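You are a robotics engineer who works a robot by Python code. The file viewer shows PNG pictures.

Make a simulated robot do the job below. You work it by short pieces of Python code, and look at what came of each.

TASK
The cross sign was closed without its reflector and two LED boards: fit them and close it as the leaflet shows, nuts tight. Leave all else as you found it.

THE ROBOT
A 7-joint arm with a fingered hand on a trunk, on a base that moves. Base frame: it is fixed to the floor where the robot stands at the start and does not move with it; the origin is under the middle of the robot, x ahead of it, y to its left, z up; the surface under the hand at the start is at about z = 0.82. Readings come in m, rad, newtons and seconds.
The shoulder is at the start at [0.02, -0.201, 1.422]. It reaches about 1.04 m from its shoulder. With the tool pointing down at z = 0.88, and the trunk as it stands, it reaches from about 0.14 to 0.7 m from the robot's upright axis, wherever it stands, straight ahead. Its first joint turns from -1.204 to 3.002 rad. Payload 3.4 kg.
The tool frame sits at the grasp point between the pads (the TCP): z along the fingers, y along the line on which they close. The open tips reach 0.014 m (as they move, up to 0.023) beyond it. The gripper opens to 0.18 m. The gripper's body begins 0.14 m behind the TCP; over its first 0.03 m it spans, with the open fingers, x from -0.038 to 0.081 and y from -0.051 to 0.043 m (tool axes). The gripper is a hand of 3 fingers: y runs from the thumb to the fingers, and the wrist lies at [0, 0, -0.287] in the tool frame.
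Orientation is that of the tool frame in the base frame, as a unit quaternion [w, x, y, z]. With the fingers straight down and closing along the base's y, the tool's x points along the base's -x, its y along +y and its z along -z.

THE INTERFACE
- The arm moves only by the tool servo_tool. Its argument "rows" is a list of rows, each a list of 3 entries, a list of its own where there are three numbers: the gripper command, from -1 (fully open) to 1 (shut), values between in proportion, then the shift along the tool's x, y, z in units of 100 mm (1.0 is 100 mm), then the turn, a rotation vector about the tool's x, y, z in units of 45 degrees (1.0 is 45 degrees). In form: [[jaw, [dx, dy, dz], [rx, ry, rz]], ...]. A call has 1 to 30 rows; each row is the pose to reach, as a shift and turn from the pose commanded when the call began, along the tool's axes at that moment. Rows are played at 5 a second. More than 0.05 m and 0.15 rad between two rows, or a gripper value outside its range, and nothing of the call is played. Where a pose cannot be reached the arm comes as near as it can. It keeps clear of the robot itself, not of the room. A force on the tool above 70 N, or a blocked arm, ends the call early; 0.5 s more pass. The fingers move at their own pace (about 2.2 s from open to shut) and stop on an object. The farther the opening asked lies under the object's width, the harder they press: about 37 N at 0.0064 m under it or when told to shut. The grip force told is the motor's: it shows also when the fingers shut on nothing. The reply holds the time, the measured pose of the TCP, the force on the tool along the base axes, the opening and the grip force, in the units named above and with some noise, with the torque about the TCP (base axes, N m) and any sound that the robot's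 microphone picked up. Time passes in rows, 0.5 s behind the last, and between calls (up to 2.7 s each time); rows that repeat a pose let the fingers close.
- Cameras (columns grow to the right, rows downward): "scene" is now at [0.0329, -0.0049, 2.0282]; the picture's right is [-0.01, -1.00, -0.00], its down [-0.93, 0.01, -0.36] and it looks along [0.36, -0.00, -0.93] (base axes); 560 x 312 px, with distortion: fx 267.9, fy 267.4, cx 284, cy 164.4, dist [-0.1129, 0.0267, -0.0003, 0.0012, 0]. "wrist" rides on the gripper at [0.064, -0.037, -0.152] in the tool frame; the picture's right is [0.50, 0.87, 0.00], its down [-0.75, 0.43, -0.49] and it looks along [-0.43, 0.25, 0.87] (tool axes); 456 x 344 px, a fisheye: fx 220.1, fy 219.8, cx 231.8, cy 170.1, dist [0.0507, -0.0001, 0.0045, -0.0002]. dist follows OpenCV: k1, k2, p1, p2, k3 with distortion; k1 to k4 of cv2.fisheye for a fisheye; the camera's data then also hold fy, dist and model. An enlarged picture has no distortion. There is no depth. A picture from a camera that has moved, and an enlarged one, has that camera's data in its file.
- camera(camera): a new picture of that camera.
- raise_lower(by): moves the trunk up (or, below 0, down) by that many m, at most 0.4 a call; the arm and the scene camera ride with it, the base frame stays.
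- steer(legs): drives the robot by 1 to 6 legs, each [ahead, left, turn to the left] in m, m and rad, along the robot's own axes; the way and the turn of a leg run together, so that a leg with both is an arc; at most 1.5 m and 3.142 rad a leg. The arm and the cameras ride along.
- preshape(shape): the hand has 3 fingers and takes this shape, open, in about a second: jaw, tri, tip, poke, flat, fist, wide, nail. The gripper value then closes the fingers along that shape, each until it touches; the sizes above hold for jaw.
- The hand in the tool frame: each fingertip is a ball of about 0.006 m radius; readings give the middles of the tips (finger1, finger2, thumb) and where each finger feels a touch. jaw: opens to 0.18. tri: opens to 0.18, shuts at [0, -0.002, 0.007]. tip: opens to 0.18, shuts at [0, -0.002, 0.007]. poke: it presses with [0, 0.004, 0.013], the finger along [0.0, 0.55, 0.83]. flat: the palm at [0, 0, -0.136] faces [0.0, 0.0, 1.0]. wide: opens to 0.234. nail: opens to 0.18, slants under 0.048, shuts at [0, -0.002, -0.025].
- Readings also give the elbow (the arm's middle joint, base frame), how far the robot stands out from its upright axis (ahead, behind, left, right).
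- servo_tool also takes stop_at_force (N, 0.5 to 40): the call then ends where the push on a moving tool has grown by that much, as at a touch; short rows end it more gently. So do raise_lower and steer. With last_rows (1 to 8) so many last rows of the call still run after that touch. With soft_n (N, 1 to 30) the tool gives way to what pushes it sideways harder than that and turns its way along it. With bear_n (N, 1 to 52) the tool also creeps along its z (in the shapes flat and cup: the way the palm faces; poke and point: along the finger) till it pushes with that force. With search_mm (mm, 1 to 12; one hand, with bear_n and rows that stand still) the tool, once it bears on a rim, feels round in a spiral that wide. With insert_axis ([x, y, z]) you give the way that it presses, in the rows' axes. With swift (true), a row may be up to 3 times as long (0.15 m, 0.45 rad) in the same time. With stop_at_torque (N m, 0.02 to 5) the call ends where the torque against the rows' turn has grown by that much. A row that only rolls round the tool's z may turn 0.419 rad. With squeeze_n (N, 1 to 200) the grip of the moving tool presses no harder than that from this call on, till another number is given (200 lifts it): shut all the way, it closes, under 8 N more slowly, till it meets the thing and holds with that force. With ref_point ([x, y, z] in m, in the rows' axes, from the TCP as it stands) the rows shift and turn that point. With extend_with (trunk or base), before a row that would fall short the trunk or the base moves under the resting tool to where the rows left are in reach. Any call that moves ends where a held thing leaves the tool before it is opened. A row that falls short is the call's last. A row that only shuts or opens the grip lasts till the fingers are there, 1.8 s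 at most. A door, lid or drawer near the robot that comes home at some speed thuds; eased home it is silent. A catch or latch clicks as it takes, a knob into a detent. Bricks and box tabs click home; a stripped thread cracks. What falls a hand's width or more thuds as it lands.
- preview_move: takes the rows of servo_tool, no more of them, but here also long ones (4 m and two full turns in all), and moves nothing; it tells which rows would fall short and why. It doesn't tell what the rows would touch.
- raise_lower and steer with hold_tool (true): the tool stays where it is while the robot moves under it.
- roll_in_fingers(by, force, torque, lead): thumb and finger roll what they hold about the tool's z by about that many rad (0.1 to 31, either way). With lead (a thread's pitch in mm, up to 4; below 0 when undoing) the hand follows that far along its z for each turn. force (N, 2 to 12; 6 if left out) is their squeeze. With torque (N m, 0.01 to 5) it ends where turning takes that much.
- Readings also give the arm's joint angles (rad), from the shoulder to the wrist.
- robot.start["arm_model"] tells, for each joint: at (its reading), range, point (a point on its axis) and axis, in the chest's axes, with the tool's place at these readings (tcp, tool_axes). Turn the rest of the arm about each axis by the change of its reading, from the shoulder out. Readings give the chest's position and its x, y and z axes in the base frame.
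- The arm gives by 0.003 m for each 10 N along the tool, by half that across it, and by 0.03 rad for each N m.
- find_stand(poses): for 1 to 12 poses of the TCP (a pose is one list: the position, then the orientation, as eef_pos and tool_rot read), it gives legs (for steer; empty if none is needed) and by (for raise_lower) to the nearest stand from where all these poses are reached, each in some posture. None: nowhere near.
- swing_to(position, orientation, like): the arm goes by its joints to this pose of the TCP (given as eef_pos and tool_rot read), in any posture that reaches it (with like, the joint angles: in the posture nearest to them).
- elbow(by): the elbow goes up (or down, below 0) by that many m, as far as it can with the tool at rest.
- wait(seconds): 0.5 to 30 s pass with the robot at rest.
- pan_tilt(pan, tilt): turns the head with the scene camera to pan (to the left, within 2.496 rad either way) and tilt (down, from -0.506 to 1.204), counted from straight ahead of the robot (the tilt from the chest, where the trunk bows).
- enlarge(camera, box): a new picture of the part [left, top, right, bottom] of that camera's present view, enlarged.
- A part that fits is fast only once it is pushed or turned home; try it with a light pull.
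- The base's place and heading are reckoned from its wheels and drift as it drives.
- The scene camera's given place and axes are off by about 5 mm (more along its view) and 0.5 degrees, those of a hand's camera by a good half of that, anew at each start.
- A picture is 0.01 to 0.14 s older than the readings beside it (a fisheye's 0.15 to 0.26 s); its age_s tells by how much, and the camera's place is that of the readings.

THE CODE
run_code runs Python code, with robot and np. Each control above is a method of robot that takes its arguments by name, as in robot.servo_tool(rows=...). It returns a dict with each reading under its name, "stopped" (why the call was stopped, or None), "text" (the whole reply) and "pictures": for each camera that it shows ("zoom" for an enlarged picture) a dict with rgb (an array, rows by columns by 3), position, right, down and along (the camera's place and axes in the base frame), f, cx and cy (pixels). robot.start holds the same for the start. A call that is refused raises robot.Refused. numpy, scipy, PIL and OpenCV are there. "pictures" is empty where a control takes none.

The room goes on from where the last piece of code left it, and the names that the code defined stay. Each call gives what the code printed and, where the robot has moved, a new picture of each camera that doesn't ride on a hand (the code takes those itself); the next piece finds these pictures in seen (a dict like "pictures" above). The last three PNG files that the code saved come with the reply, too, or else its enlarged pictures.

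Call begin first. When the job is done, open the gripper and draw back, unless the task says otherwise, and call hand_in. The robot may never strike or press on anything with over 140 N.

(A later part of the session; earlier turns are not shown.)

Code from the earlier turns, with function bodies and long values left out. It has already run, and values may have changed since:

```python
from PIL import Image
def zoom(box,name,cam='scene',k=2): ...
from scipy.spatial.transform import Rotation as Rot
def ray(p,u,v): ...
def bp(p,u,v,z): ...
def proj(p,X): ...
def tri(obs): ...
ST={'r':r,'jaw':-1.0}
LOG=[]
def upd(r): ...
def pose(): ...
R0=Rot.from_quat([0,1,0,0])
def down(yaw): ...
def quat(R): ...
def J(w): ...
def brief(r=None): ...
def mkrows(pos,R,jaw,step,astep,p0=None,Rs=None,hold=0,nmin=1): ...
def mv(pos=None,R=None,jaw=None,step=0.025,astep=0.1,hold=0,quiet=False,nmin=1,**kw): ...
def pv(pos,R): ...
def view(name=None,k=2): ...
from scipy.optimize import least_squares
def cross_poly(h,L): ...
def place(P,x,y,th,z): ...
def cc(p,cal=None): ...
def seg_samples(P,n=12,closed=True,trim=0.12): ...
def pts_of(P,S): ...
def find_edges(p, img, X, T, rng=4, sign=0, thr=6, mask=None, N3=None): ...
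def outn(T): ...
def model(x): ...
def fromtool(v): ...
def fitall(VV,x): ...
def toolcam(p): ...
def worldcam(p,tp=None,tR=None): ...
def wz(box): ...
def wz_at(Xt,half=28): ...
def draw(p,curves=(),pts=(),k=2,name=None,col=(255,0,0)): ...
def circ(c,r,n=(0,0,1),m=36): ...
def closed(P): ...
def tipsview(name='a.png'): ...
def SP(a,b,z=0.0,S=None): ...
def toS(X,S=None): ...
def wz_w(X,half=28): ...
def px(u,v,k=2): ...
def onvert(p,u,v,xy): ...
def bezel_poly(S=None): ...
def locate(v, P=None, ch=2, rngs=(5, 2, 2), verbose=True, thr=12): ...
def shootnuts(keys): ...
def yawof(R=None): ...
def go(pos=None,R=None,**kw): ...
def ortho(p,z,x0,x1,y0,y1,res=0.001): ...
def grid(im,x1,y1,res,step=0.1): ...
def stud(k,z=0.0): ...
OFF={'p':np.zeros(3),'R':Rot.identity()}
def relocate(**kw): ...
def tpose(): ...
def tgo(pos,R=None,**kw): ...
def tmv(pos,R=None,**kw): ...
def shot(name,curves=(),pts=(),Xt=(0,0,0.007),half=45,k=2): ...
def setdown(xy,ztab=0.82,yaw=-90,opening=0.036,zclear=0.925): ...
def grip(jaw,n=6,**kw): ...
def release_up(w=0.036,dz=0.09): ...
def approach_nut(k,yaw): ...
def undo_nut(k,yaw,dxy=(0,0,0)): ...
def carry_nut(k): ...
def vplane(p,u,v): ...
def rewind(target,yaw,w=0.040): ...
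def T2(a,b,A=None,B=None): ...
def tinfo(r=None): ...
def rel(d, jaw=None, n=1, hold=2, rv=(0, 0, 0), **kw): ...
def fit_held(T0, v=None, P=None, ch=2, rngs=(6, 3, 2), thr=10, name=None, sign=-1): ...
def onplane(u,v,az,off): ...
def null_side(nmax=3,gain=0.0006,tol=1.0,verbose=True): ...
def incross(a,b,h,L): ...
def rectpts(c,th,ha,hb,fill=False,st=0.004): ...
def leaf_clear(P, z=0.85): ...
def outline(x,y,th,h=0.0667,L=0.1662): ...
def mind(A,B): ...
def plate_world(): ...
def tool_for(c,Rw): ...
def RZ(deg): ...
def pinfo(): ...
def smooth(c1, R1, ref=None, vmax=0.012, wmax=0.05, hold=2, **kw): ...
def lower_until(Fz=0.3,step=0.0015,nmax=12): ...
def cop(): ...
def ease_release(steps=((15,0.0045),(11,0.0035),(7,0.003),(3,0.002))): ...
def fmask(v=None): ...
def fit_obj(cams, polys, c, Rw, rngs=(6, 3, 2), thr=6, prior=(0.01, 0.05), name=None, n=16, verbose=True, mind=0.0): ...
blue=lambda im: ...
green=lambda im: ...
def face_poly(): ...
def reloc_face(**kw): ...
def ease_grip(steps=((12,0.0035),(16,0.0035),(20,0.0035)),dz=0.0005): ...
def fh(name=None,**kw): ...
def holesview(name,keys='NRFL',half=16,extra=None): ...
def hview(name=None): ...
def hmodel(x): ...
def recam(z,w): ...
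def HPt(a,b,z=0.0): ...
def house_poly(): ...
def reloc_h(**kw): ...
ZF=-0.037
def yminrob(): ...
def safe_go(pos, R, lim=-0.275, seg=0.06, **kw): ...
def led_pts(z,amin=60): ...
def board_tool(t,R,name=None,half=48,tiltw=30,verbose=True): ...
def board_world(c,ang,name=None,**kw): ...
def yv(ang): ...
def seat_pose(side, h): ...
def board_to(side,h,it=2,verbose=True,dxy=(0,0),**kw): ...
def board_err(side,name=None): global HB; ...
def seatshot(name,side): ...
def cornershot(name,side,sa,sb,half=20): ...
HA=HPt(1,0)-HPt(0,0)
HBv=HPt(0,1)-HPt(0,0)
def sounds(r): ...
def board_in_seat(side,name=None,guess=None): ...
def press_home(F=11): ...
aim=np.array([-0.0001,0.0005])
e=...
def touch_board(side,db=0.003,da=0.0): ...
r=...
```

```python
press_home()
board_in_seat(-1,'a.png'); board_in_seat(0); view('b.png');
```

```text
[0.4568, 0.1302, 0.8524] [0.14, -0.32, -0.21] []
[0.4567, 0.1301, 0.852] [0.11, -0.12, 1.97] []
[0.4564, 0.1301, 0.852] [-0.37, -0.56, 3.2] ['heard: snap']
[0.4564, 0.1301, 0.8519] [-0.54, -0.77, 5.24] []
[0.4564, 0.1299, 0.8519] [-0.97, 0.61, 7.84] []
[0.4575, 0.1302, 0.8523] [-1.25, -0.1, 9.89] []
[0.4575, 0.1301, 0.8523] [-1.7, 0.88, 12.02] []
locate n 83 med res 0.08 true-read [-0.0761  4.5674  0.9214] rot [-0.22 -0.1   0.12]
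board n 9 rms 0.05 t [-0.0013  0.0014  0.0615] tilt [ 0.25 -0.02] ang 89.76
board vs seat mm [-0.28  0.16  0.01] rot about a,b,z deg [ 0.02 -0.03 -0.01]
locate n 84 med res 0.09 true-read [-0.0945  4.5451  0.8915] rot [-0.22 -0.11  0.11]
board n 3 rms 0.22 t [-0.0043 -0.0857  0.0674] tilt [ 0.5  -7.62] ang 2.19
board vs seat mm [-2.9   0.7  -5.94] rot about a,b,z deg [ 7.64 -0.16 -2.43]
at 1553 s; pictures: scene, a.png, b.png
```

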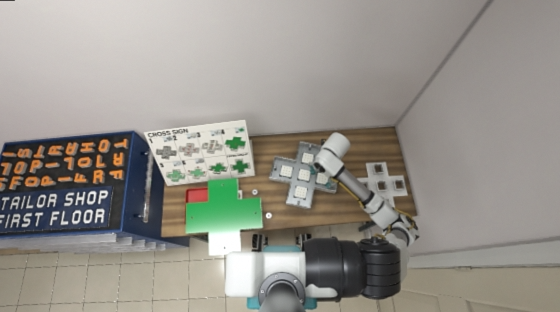

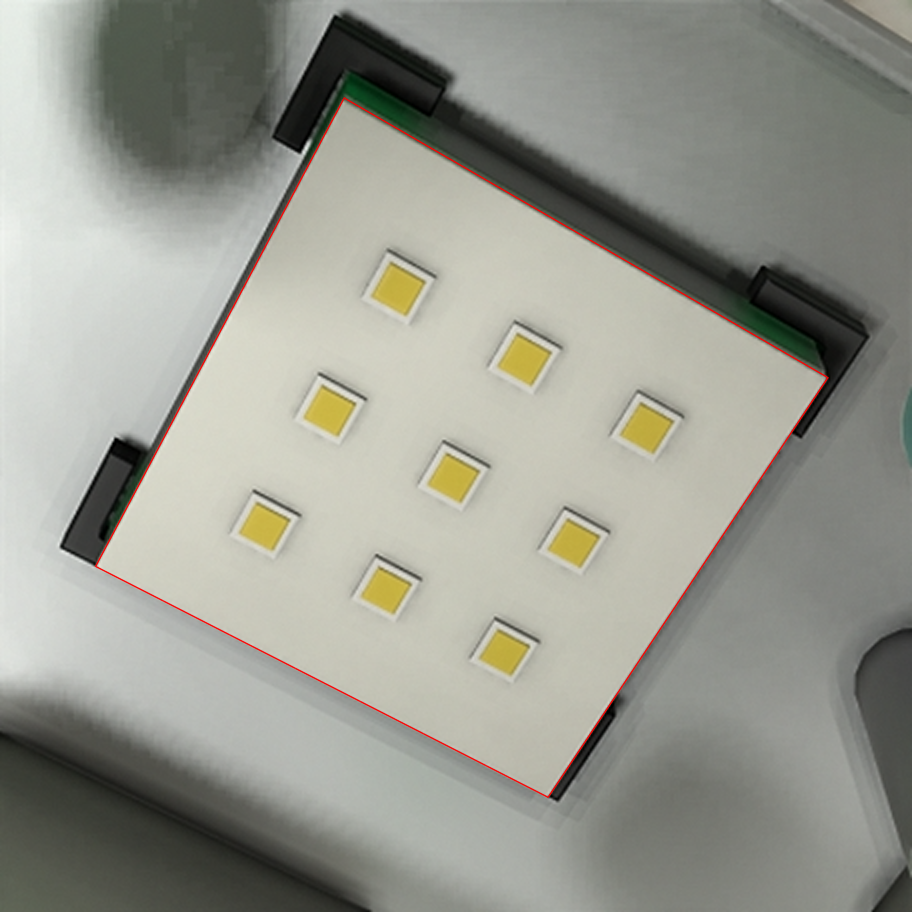

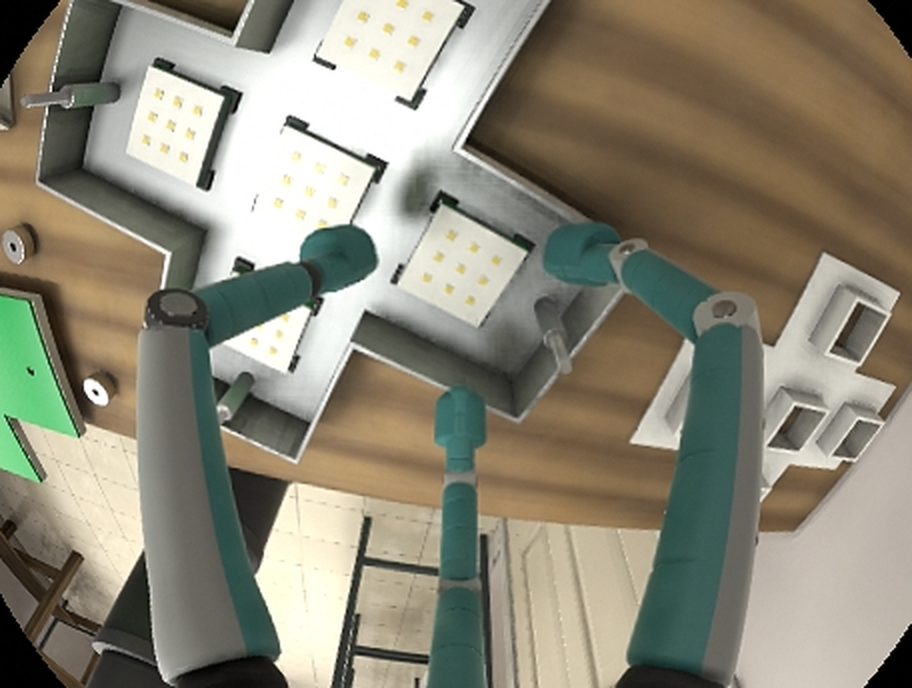

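```python
brief()
print(OFF)
```

```text
t 1553.3 pos [0.4564 0.1288 0.896 ] ypr [166.6   0.3   0.3] F [-0.4, -0.3, 0.0] T [0.0, 0.02, 0.01] w 0.0747 gf 0.1 stop None
   q [0.279, 0.616, -0.705, 2.114, 0.677, -1.854, 2.697] elbow [0.1696, -0.0797, 1.1104] out [0.514, 0.285, 0.271, 0.494]
   > mean force: [0.16, -0.07, -0.2]
{'p': array([-0.0001,  0.0045,  0.0009]), 'R': Rotation.from_matrix(array([[ 1.    , -0.002 , -0.0019],
                            [ 0.002 ,  1.    ,  0.0039],
                            [ 0.0019, -0.0039,  1.    ]]))}
at 1553 s; pictures: none, as the robot has not moved
```

```python
hv=hview('h.png')
```

```text
at 1554 s; pictures: scene, h.png
```

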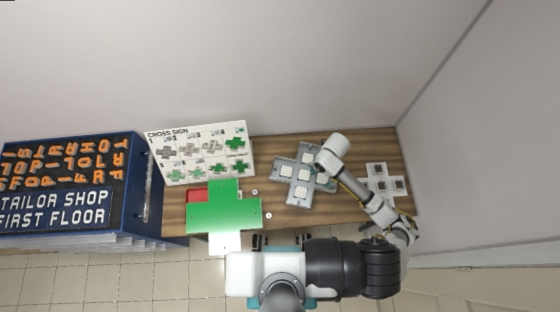

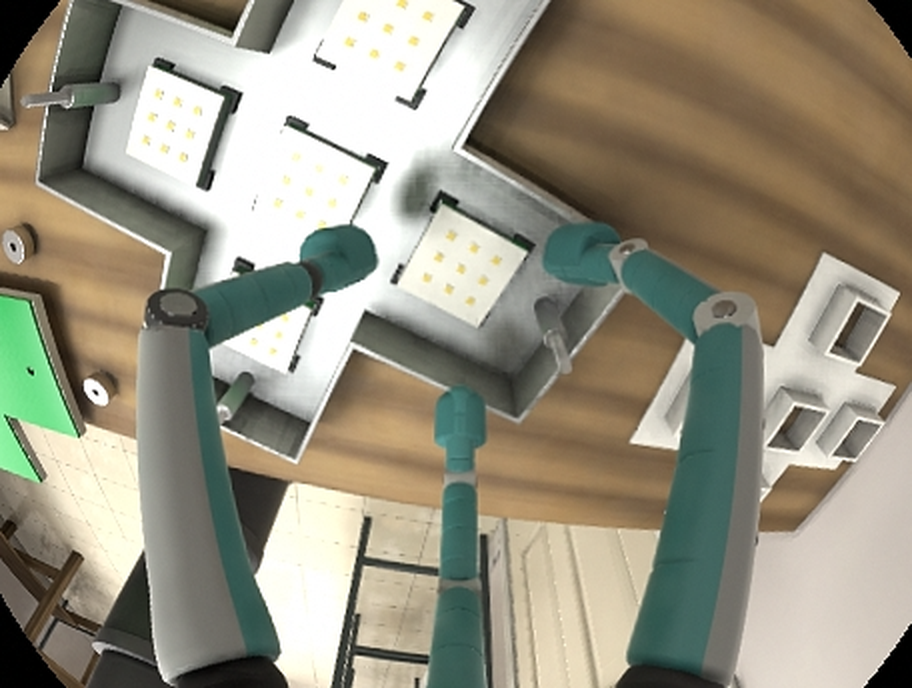

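```python
zs=zoom([350,150,420,210],'a.png')
zl=zoom([140,118,256,190],'b.png')
zw=wz([310,115,456,270]); Image.fromarray(zw['rgb']).resize((zw['rgb'].shape[1]*2,zw['rgb'].shape[0]*2),Image.LANCZOS).save('c.png')
```

```text
at 1554 s; pictures: a.png, b.png, c.png
```

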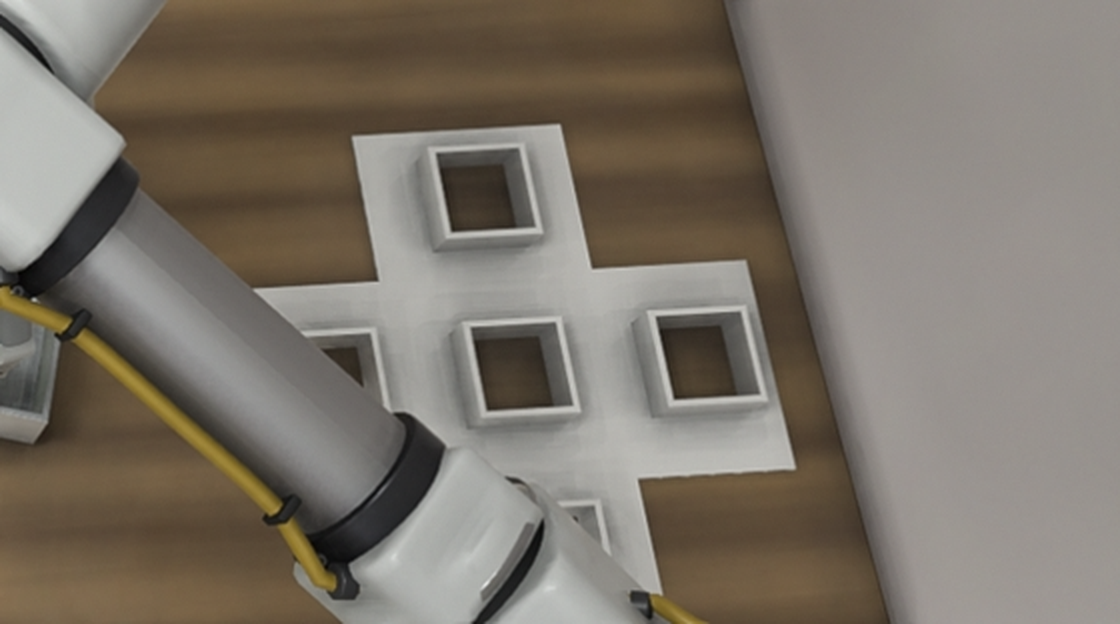

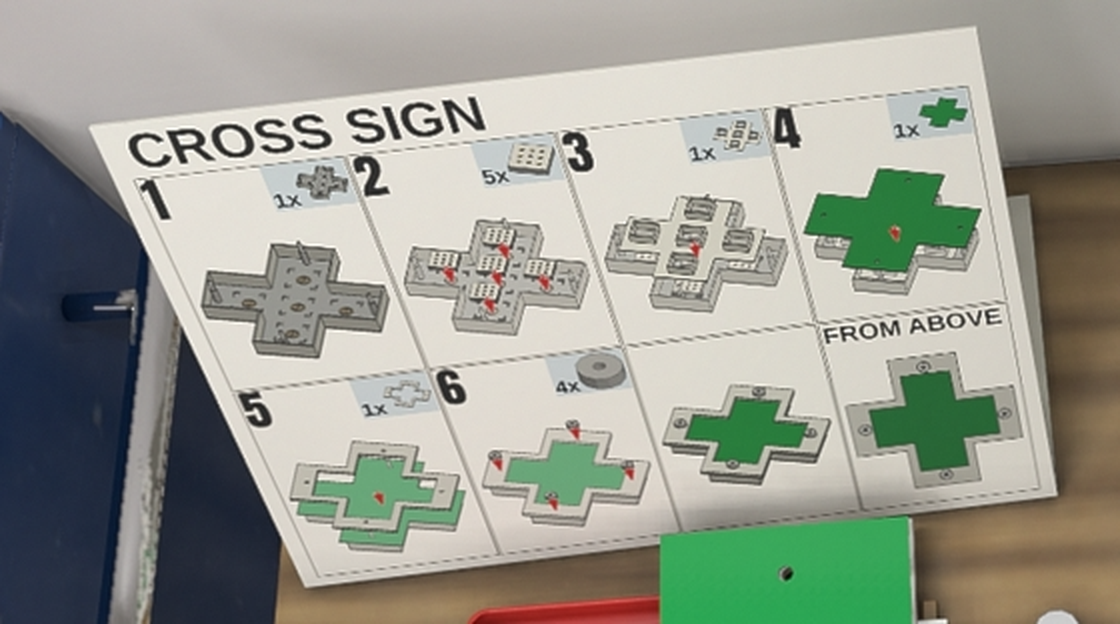

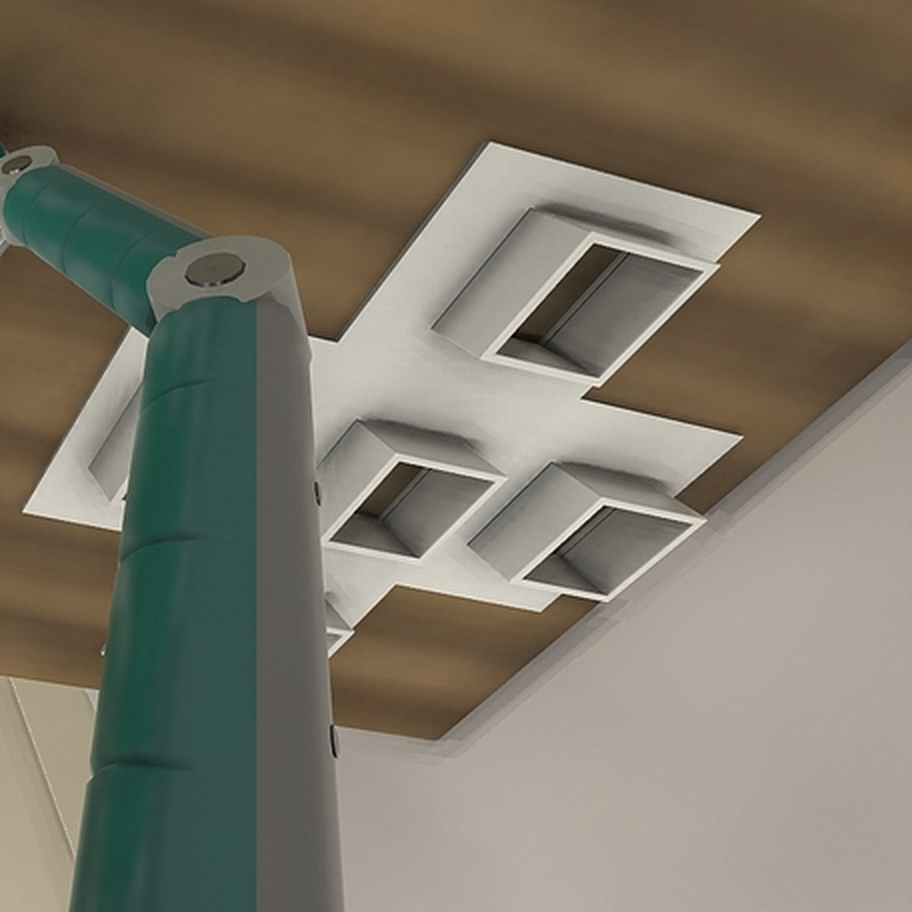

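```python
p,R=pose()
mv(p+[0,0,0.03],R,step=0.01,quiet=True)
safe_go([0.46,0.13,0.965],R)
r=upd(robot.steer(legs=[[-0.075,0.0955,0.0]])); brief(); print(r['robot x, y, heading'])
r=upd(robot.wait(seconds=13)); brief(); print(r['robot x, y, heading'])
hv=hview('a.png')
```

```text
at [0.4619, 0.1289, 0.9662] elbow [0.2015, -0.0982, 1.1393] ymin -0.185 xmax 0.56 q [0.394, 0.663, -0.693, 2.229, 0.838, -1.976, 2.8]
t 1560.5 pos [0.3874 0.2133 0.9645] ypr [166.4   0.2   0.6] F [-1.0, -0.4, 0.9] T [0.07, -0.01, -0.02] w 0.0747 gf 0.0 stop None
   q [0.374, 0.693, -0.667, 2.229, 0.85, -1.946, 2.775] elbow [0.1179, -0.0166, 1.1414] out [0.516, 0.274, 0.27, 0.516]
[-0.0349, 0.4201, -0.004]
t 1573.5 pos [0.3862 0.2188 0.9649] ypr [166.7   0.2   0.5] F [0.6, -0.8, 0.1] T [-0.02, 0.0, 0.0] w 0.0747 gf 0.0 stop None
   q [0.386, 0.674, -0.684, 2.231, 0.841, -1.965, 2.791] elbow [0.1242, -0.0087, 1.1416] out [0.517, 0.277, 0.269, 0.513]
   > mean force: [0.04, -0.04, -0.03]
[-0.0349, 0.4204, -0.004]
at 1574 s; pictures: scene, a.png
```

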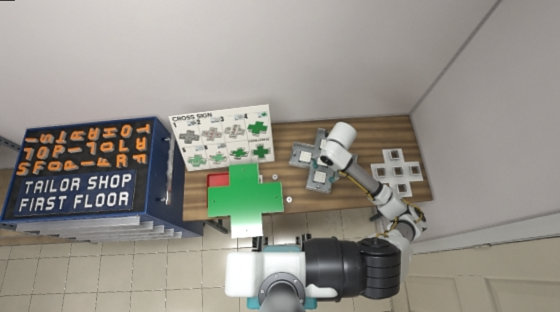

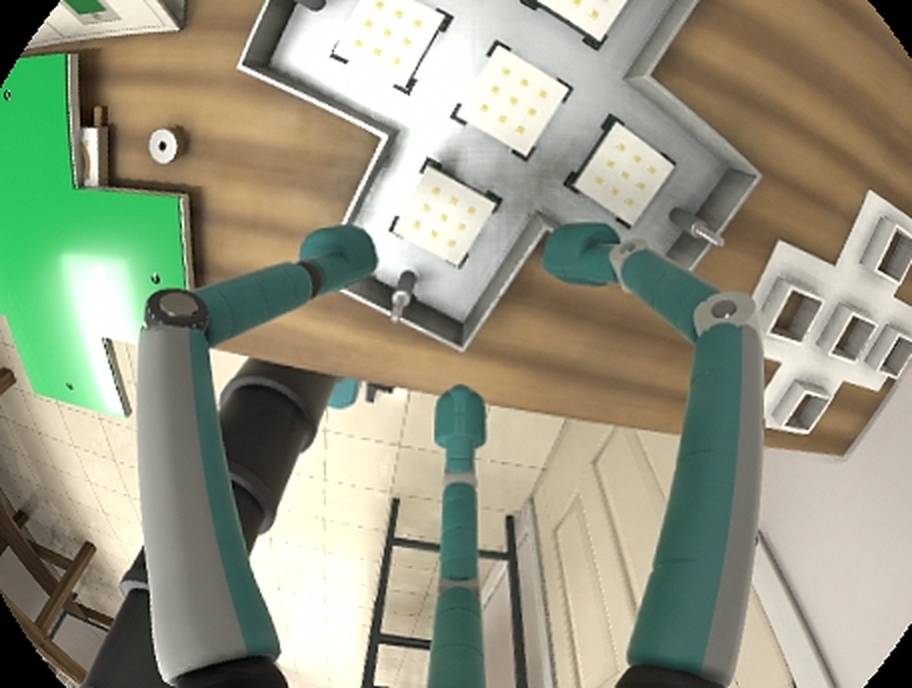

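```python
last=None
for i,t in enumerate(LOG[-260:]):
    if not t: continue
    L=[l for l in t.split('\n') if l.startswith(('width','gripper_force','fingertips','touch'))]
    if any(l.startswith('touch') and 'no' not in l[:14].lower() for l in L):
        s=' | '.join(L)
        if i%6==0: print(i,s[:420])
print(OFF)
v,tp,tR=reloc_h(); draw(worldcam(v,tp,tR),[closed(house_poly())],name='a.png')
```

```text
30 width: 0.052 | gripper_force: 8.0 | fingertips: [[0.0283, 0.0143, 0.0076], [-0.0293, 0.0147, 0.0073], [0.0, -0.0279, 0.0067]] | touch: [[0.0252, 0.0142, 0.0063], [-0.0253, 0.0148, 0.0068], [0.0005, -0.0238, 0.0061]]
36 width: 0.05 | gripper_force: 10.2 | fingertips: [[0.0277, 0.0154, 0.0063], [-0.0289, 0.0156, 0.0075], [0.0004, -0.0271, 0.0055]] | touch: [[0.0257, 0.0149, 0.0066], [-0.0251, 0.0162, 0.0072], [0.0001, -0.0219, 0.0066]]
42 width: 0.0502 | gripper_force: 9.6 | fingertips: [[0.0277, 0.0154, 0.0063], [-0.0289, 0.0156, 0.0075], [0.0004, -0.0271, 0.0055]] | touch: [[0.0249, 0.015, 0.0067], [-0.0243, 0.0159, 0.0065], [-0.0004, -0.0217, 0.0062]]
48 width: 0.0501 | gripper_force: 9.8 | fingertips: [[0.0278, 0.0167, 0.0062], [-0.0289, 0.0156, 0.0075], [0.0004, -0.0271, 0.0055]] | touch: [[0.0244, 0.0154, 0.0071], [-0.0261, 0.0161, 0.007], [0.0001, -0.0215, 0.0059]]
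54 width: 0.0501 | gripper_force: 10.0 | fingertips: [[0.0282, 0.0149, 0.007], [-0.0289, 0.0156, 0.0075], [0.0004, -0.0271, 0.0055]] | touch: [[0.0242, 0.0155, 0.0071], [-0.0265, 0.0164, 0.0065], [-0.0001, -0.022, 0.006]]
60 width: 0.0509 | gripper_force: 10.3 | fingertips: [[0.0284, 0.0162, 0.0067], [-0.0289, 0.0156, 0.0075], [-0.0002, -0.0265, 0.0061]] | touch: [[0.0289, 0.018, 0.0018], [-0.0266, 0.0162, 0.0072], [0.0, -0.0212, 0.0061]]
66 width: 0.0508 | gripper_force: 10.2 | fingertips: [[0.0276, 0.016, 0.0062], [-0.0289, 0.0168, 0.0076], [-0.0009, -0.0261, 0.0062]] | touch: [[0.0335, 0.0199, -0.0021], [-0.0319, 0.0182, 0.002], [0.0002, -0.0212, 0.0061]]
72 width: 0.0516 | gripper_force: 9.7 | fingertips: [[0.0282, 0.0155, 0.0074], [-0.0286, 0.0159, 0.0065], [-0.0008, -0.0272, 0.0053]] | touch: [[0.0337, 0.019, -0.0021], [-0.0345, 0.0196, -0.0015], [0.0004, -0.0216, 0.0044]]
78 width: 0.0516 | gripper_force: 10.0 | fingertips: [[0.028, 0.0167, 0.0069], [-0.0286, 0.0159, 0.0065], [0.0, -0.0256, 0.0049]] | touch: [[0.0332, 0.0191, -0.0014], [-0.0321, 0.0193, 0.0004], [0.0002, -0.0218, 0.0051]]
84 width: 0.0589 | gripper_force: 0.0 | fingertips: [[0.0298, 0.018, 0.0064], [-0.0297, 0.0172, 0.0073], [0.0004, -0.0358, 0.007]] | touch: [[0.0462, 0.0259, -0.0106], [-0.0448, 0.0254, -0.0095], -]
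192 width: 0.0511 | gripper_force: 9.7 | fingertips: [[0.0288, 0.0155, 0.0076], [-0.0287, 0.016, 0.0073], [-0.0001, -0.0272, 0.0052]] | touch: [[0.0261, 0.0155, 0.0065], [-0.0234, 0.0152, 0.0073], [-0.0008, -0.0234, 0.0058]]
198 width: 0.0518 | gripper_force: 9.6 | fingertips: [[0.0288, 0.0155, 0.0076], [-0.0287, 0.016, 0.0073], [-0.0001, -0.0272, 0.0052]] | touch: [[0.0263, 0.0163, 0.0075], [-0.0242, 0.0152, 0.0071], [-0.0004, -0.0237, 0.0058]]
204 width: 0.0517 | gripper_force: 10.0 | fingertips: [[0.0288, 0.0155, 0.0076], [-0.0288, 0.0165, 0.008], [-0.0001, -0.0272, 0.0052]] | touch: [[0.026, 0.0161, 0.0067], [-0.024, 0.0169, 0.0069], [0.0002, -0.0227, 0.006]]
210 width: 0.051 | gripper_force: 10.0 | fingertips: [[0.0288, 0.0155, 0.0076], [-0.0288, 0.0165, 0.008], [-0.0001, -0.0272, 0.0052]] | touch: [[0.0264, 0.0157, 0.0067], [-0.024, 0.0161, 0.007], [-0.0002, -0.0233, 0.0059]]
216 width: 0.0519 | gripper_force: 10.2 | fingertips: [[0.0288, 0.0155, 0.0076], [-0.0288, 0.0165, 0.008], [-0.0001, -0.0272, 0.0052]] | touch: [[0.0262, 0.0158, 0.0059], [-0.0243, 0.0165, 0.007], [-0.0002, -0.0228, 0.0064]]
222 width: 0.0511 | gripper_force: 10.2 | fingertips: [[0.0288, 0.0155, 0.0076], [-0.0288, 0.0165, 0.008], [-0.0001, -0.0272, 0.0052]] | touch: [[0.0328, 0.0201, -0.0001], [-0.0321, 0.0186, 0.0009], [-0.0007, -0.0231, 0.0051]]
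{'p': array([-0.0001,  0.0045,  0.0009]), 'R': Rotation.from_matrix(array([[ 1.    , -0.002 , -0.0019],
                            [ 0.002 ,  1.    ,  0.0039],
                            [ 0.0019, -0.0039,  1.    ]]))}
locate n 91 med res 0.07 true-read [0.1205 1.5281 0.3473] rot [ 0.02 -0.04  0.14]
at 1575 s; pictures: scene, a.png
```

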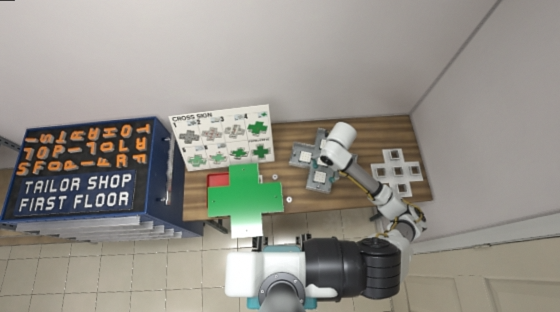

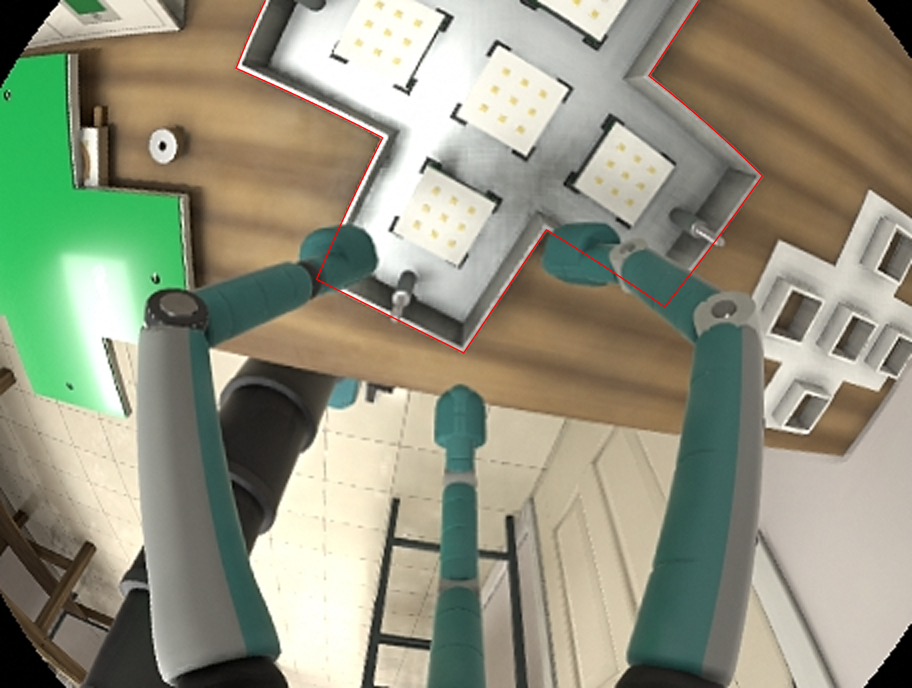

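```python
print(robot.preview_move(rows=mkrows(np.array([0.415,-0.142,0.90]),down(-86.5),ST['jaw'],0.05,0.15))['text'][:400])
r=safe_go([0.42,0.05,0.94],down(-110))
vA=hview('a.png')
r=safe_go([0.415,-0.10,0.92],down(-86.5))
vB=hview('b.png'); brief()
```

```text
every row is in reach
fingertips at the last pose, as now bent (base frame): [[0.434, -0.103, 0.895], [0.439, -0.179, 0.896], [0.371, -0.145, 0.895]]
at [0.4203, 0.0495, 0.9416] elbow [0.096, -0.1155, 1.2527] ymin -0.204 xmax 0.489 q [0.489, 1.1, -0.794, 2.032, 1.086, -1.543, 1.1]
at [0.4136, -0.1007, 0.9208] elbow [0.0564, -0.1453, 1.3055] ymin -0.228 xmax 0.467 q [0.428, 1.278, -0.764, 1.794, 1.223, -1.328, 0.368]
t 1586.9 pos [ 0.4139 -0.1004  0.9208] ypr [-86.5  -0.4   0.1] F [0.4, -0.8, -0.3] T [-0.01, 0.02, 0.01] w 0.0747 gf 0.1 stop None
   q [0.428, 1.278, -0.764, 1.794, 1.225, -1.326, 0.37] elbow [0.0564, -0.1453, 1.3055] out [0.502, 0.278, 0.269, 0.648]
   > mean force: [-0.04, 0.01, -0.39]
at 1587 s; pictures: scene, a.png, b.png
```

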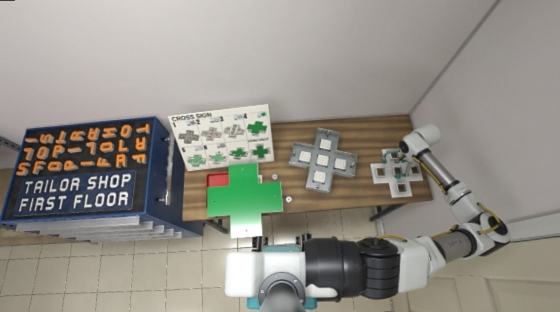

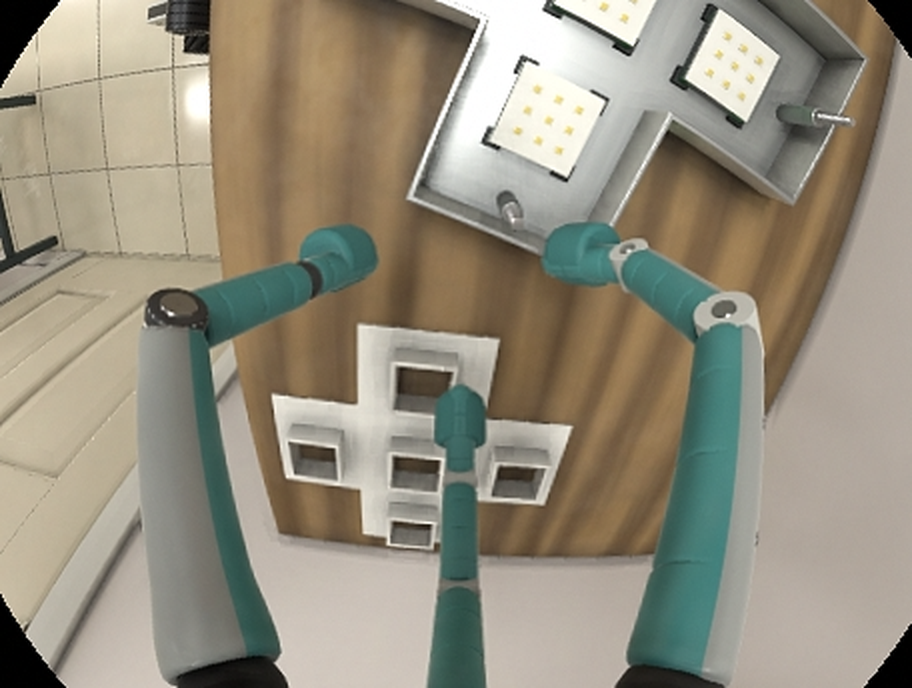

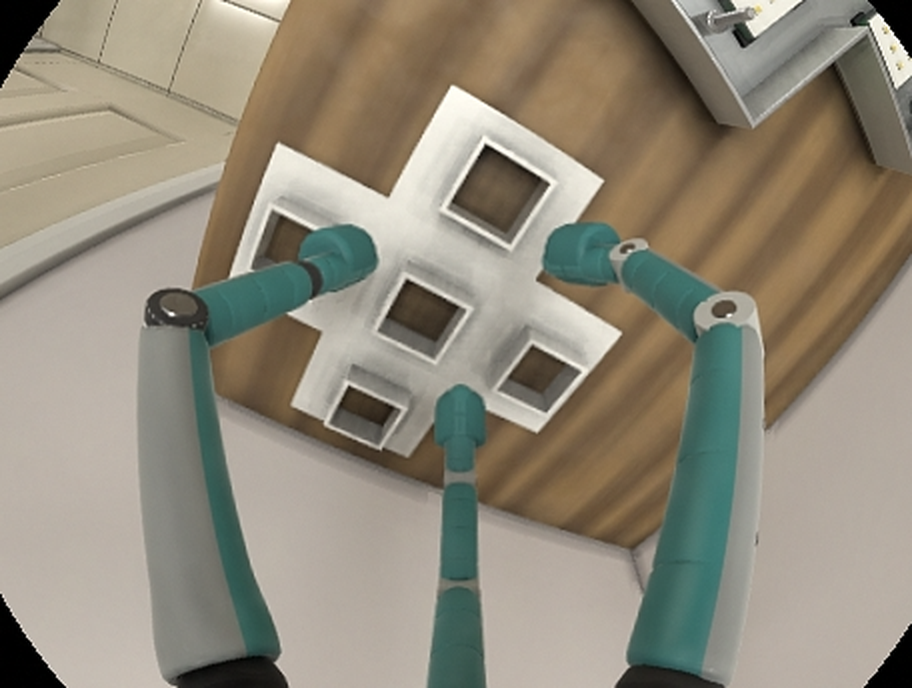

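```python
pA,pB=vA[0],vB[0]
cor=[(452,85),(604,181),(389,197),(278,143),(623,333),(537,433),(537,277),(292,406),(409,457)]
for u,v_ in cor: print((u,v_),bp(pB,*px(u,v_),0.821))
# collar top corners
print('tri',tri([(pB,*px(452,85)),(pA,*px(358,324))]),tri([(pB,*px(604,181)),(pA,*px(499,339))]),tri([(pB,*px(278,143)),(pA,*px(272,394))]))
print('tri collar',tri([(pB,*px(484,136)),(pA,*px(391,362))]),tri([(pB,*px(441,205)),(pA,*px(391,411))]),tri([(pB,*px(373,329)),(pA,*px(386,490))]),tri([(pB,*px(406,272)),(pA,*px(387,452))]))
zz=wz_w([0.415,-0.142,0.84],45); draw(zz,name='a.png')
```

```text
(452, 85) [ 0.3606 -0.027   0.821 ]
(604, 181) [ 0.461  -0.0216  0.821 ]
(389, 197) [ 0.3642 -0.0987  0.821 ]
(278, 143) [ 0.2918 -0.1039  0.821 ]
(623, 333) [ 0.5383 -0.0902  0.821 ]
(537, 433) [ 0.5432 -0.1913  0.821 ]
(537, 277) [ 0.4646 -0.0919  0.821 ]
(292, 406) [ 0.3746 -0.2732  0.821 ]
(409, 457) [ 0.4742 -0.2672  0.821 ]
tri (array([ 0.3596, -0.0268,  0.8197]), [np.float64(0.000898003469408761), np.float64(0.0008980034694087576)]) (array([ 0.4603, -0.0213,  0.8202]), [np.float64(0.0009008705160124258), np.float64(0.0009008705160125391)]) (array([ 0.2901, -0.1042,  0.8191]), [np.float64(0.001032696816428057), np.float64(0.0010326968164280634)])
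tri collar (array([ 0.388 , -0.0401,  0.8415]), [np.float64(0.0009290235639493703), np.float64(0.0009290235639493006)]) (array([ 0.3905, -0.0826,  0.8414]), [np.float64(0.00017124451972840693), np.float64(0.00017124451972847586)]) (array([ 0.394 , -0.1629,  0.8491]), [np.float64(0.0007578584990336113), np.float64(0.0007578584990336335)]) (array([ 0.3924, -0.1239,  0.8435]), [np.float64(0.00162097064203349), np.float64(0.001620970642033544)])
at 1587 s; pictures: a.png
```

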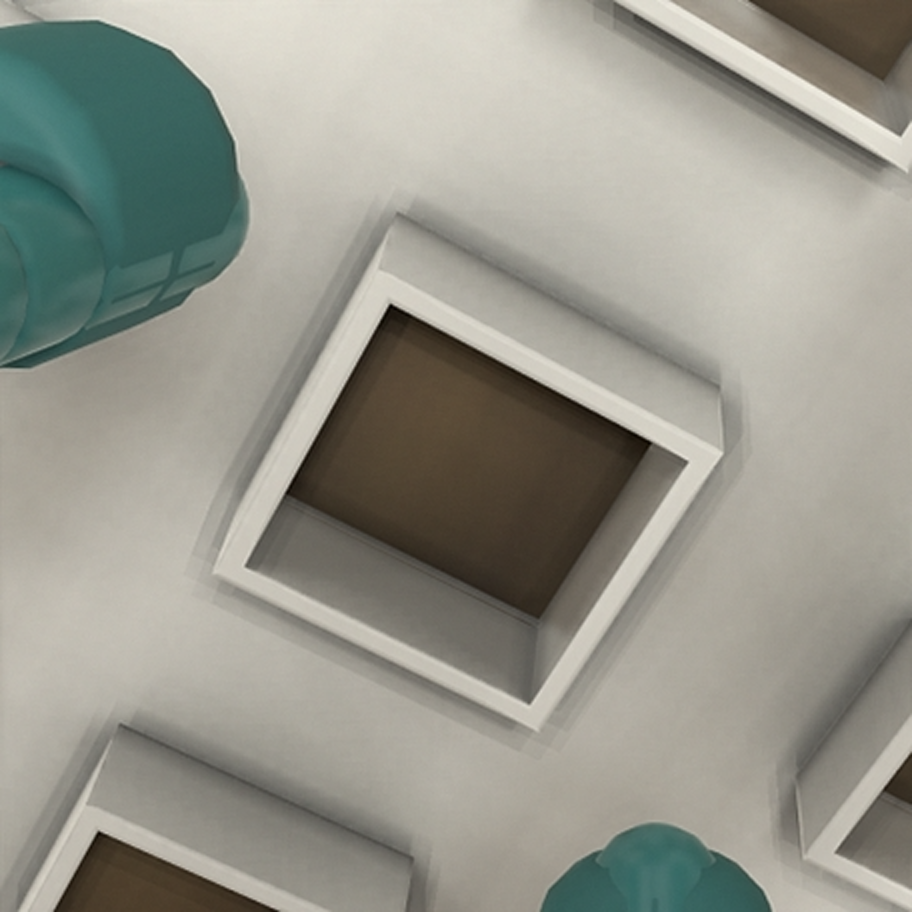

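```python
r=safe_go([0.417,-0.146,0.885],down(-86.7)); 
vC=hview('b.png')
RD=dict(h=0.0502,L=0.1235,ci=0.0195,co=0.0225,H=0.022,pitch=0.0865)
def sq(a,cx,cy,z): return np.array([(a,-a),(a,a),(-a,a),(-a,-a)],float)@np.eye(2,3)+[cx,cy,z]
def refl_polys(D=None,outer=True):
    D=D or RD
    out=[(np.c_[cross_poly(D['h'],D['L']),np.zeros(12)],False,blue,-1)]
    for a,b in((0,0),(1,0),(-1,0),(0,1),(0,-1)):
        out.append((sq(D['ci'],a*D['pitch'],b*D['pitch'],D['H']),True,blue,-1))
    return out
def fit_refl_dims(cams,c,yaw):
    keys=['h','L','ci','H','pitch']; x=np.r_[c,np.radians(yaw),[RD[k] for k in keys],np.zeros(3*(len(cams)-1))]
    def model(x):
        D=dict(RD); D.update(zip(keys,x[4:9])); return refl_polys(D),Rot.from_euler('z',x[3])
    for rng in (6,3,2,1.5):
        P,Rw=model(x); dat=[]
        for ic,(p,m) in enumerate(cams):
            off=np.zeros(3) if ic==0 else x[9+3*(ic-1):12+3*(ic-1)]
            for ip,(Pl,inner,fn,sg) in enumerate(P):
                S=seg_samples(Pl,12,trim=0.2); X0,T_=pts_of(Pl,S); N0=outn(T_)*(-1 if inner else 1); X=Rw.apply(X0)+x[:3]+off; N=Rw.apply(N0)
                e,nn,ok=find_edges(p,fn(p['rgb'].astype(float)),X,Rw.apply(T_),rng,sg,8,m,N); dat.append((ic,ip,S[ok],e[ok],nn[ok]))
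        def f(x):
            P,Rw=model(x); o=[]
            for ic,ip,S,e,nn in dat:
                off=np.zeros(3) if ic==0 else x[9+3*(ic-1):12+3*(ic-1)]
                if len(S): o.append(((proj(cams[ic][0],Rw.apply(pts_of(P[ip][0],S)[0])+x[:3]+off)-e)*nn).sum(1))
            return np.concatenate(o+[x[9:]/0.001*0.5,[(x[2]-0.8215)/0.001]])
        s=least_squares(f,x,loss='cauchy',f_scale=0.3,x_scale=1e-3); x=s.x
    print(x[:3],np.degrees(x[3]),dict(zip(keys,x[4:9].round(4))),x[9:],'med',np.median(np.abs(s.fun)))
    return x,model(x)
x,(P,Rw)=fit_refl_dims([vC,vB,vA],[0.417,-0.146,0.821],3.3)
draw(vC[0],[closed(Rw.apply(q[0])+x[:3]) for q in P],name='a.png')
```

```text
at [0.419, -0.1455, 0.8835] elbow [0.0639, -0.1364, 1.2889] ymin -0.218 xmax 0.472 q [0.424, 1.229, -0.773, 1.611, 1.223, -1.274, 0.225]
[ 0.4176 -0.1458  0.8196] 2.989907805542839 {'h': np.float64(0.0504), 'L': np.float64(0.1235), 'ci': np.float64(0.0197), 'H': np.float64(0.02), 'pitch': np.float64(0.0856)} [-0.0008 -0.0014  0.0013 -0.0024  0.0002  0.0024] med 0.09293714599851821
at 1591 s; pictures: scene, b.png, a.png
```

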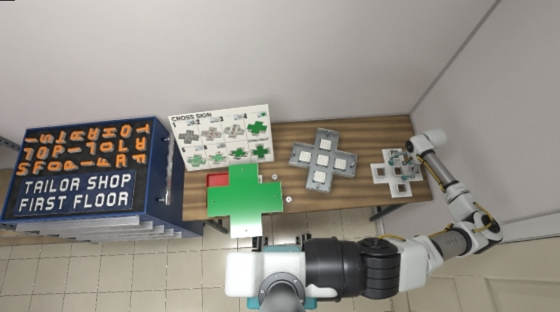

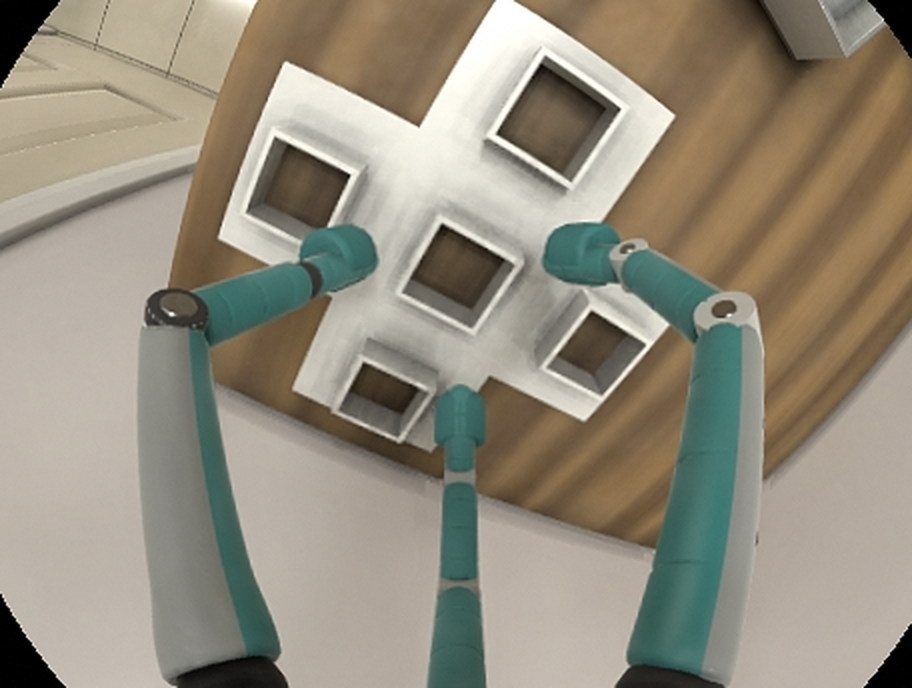

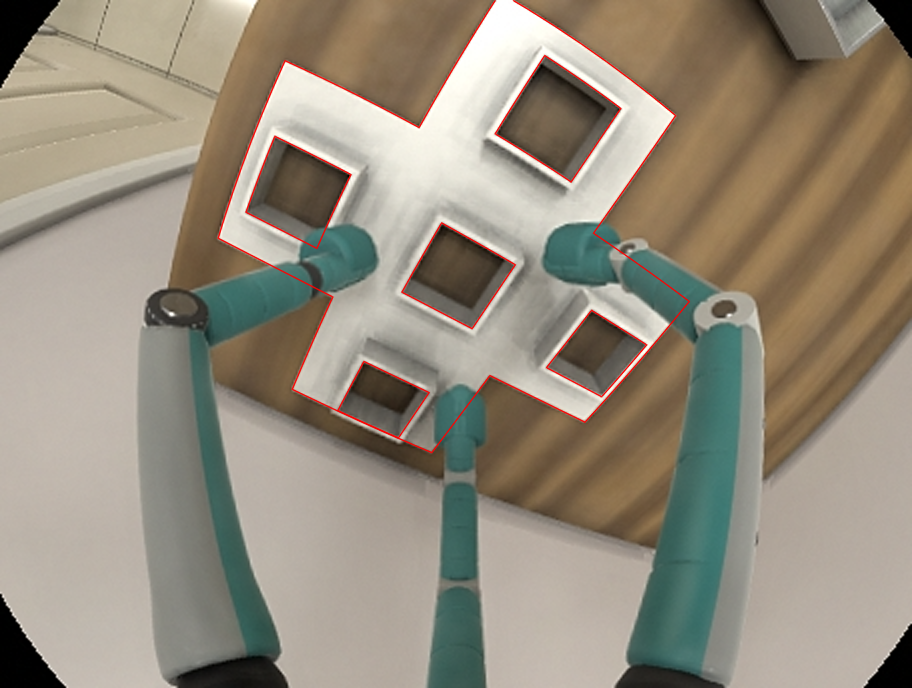

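```python
RD.update(h=0.0504,L=0.1235,ci=0.0197,H=0.020,pitch=0.0856)
RP=refl_polys(); RC=(x[:3].copy(),Rw); RF0=(x[:3].copy(),Rw)
def refit_refl(name=None,guess=None,**kw):
    global RC
    v=hview(); g=guess or RC; RC=fit_obj([v],RP,g[0],g[1],name=name,thr=8,**kw)
    p,R=pose(); print('   in tool',R.inv().apply(RC[0]-p),'rel',np.degrees((R*R0.inv()*RZ(90)*RC[1].inv()).as_rotvec()).round(2)); return v
refit_refl()
yw=RC[1].as_euler('zyx',degrees=True)[0]-90
go([RC[0][0],RC[0][1],0.862],down(yw),jaw=J(0.068),quiet=True)
refit_refl('a.png'); brief(); tinfo()
```

```text
fit n 253 inl 249 med 0.07 c [ 0.4177 -0.146   0.8195] ypr [ 2.94  0.08 -0.2 ]
   in tool [-0.0004 -0.0016  0.064 ] rel [ 0.04 -0.09  0.47]
fit n 236 inl 231 med 0.07 c [ 0.4165 -0.1471  0.8201] ypr [ 3.    0.09 -0.09]
   in tool [-0.0014 -0.0007  0.0428] rel [0.65 0.01 0.  ]
t 1594.2 pos [ 0.4172 -0.146   0.8629] ypr [-87.    0.1   0.6] F [-0.2, 0.4, -0.1] T [-0.04, 0.01, 0.02] w 0.0685 gf 0.0 stop None
   q [0.431, 1.199, -0.808, 1.56, 1.222, -1.236, 0.213] elbow [0.0715, -0.1327, 1.283] out [0.506, 0.278, 0.269, 0.632]
   > mean force: [-0.09, -0.08, 0.46]
w 0.0685 gf 0.0 F [-0.09, -0.08, 0.46] T [-0.04, 0.01, 0.02] 
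  tips [[0.0346, 0.0198, 0.0074], [-0.0344, 0.0195, 0.0071], [-0.0006, -0.039, 0.0068]] 
  touch None None
at 1594 s; pictures: scene, a.png
```

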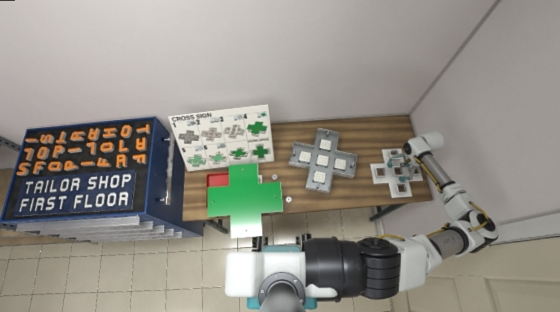

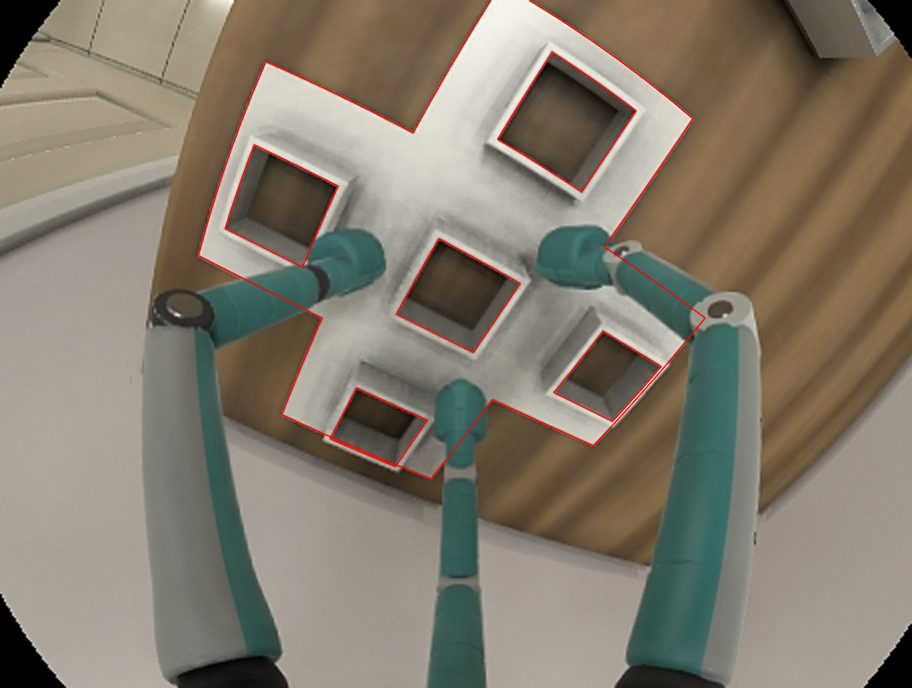

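```python
r=go([RC[0][0],RC[0][1],RC[0][2]+0.0195],down(yw),step=0.006,stop_at_force=4,quiet=True)
refit_refl(); brief()
p,R=pose(); t=R.inv().apply(RC[0]-p)
if not r['stopped'] and np.hypot(*t[:2])<0.0025:
    r=grip(1.0,10,squeeze_n=5); tinfo()
    r=grip(1.0,5,squeeze_n=10); tinfo()
    refit_refl('a.png'); brief()
```

```text
fit n 218 inl 218 med 0.09 c [ 0.4169 -0.1462  0.8196] ypr [ 2.94  0.08 -0.01]
   in tool [-0.0006  0.0004  0.0187] rel [-0.24  0.15 -0.03]
t 1597.2 pos [ 0.4165 -0.1455  0.8383] ypr [-87.1   0.2  -0.2] F [-0.3, 0.9, -0.3] T [-0.03, 0.01, 0.03] w 0.0685 gf 0.1 stop None
   q [0.419, 1.161, -0.826, 1.518, 1.18, -1.21, 0.211] elbow [0.0756, -0.1274, 1.2689] out [0.505, 0.278, 0.269, 0.632]
   > mean force: [0.18, 0.18, 0.31]
w 0.0457 gf 5.0 F [0.14, -0.13, 0.06] T [0.01, -0.06, 0.01] 
  tips [[0.0275, 0.0137, 0.0063], [-0.0283, 0.0169, 0.0074], [0.0003, -0.0252, 0.0066]] 
  touch [[0.0224, 0.0137, 0.0076], [-0.0238, 0.0168, 0.0067], [0.0001, -0.0197, 0.0061]] None
w 0.0444 gf 10.4 F [0.1, -0.09, -0.11] T [0.03, 0.02, 0.01] 
  tips [[0.0254, 0.013, 0.0074], [-0.0275, 0.0145, 0.0073], [0.0, -0.0242, 0.0065]] 
  touch [[0.0229, 0.0124, 0.0067], [-0.0225, 0.0153, 0.0072], [-0.0005, -0.0199, 0.0059]] None
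fit n 197 inl 197 med 0.08 c [ 0.4192 -0.1456  0.8195] ypr [2.85 0.13 0.01]
   in tool [-0.0002  0.0029  0.0185] rel [-0.26  0.1   0.07]
t 1602.1 pos [ 0.4164 -0.1455  0.838 ] ypr [-87.1   0.2  -0.2] F [-1.0, 0.5, 0.0] T [0.0, -0.05, 0.0] w 0.0444 gf 10.0 stop None
   q [0.419, 1.161, -0.824, 1.518, 1.18, -1.208, 0.211] elbow [0.074, -0.1267, 1.2658] out [0.502, 0.278, 0.269, 0.629]
   > mean force: [-0.56, 0.41, 0.2]
   > touch: [[0.0235, 0.0124, 0.0062], [-0.0233, 0.0148, 0.0063], [0.0001, -0.0198, 0.0057]]
at 1602 s; pictures: scene, a.png
```

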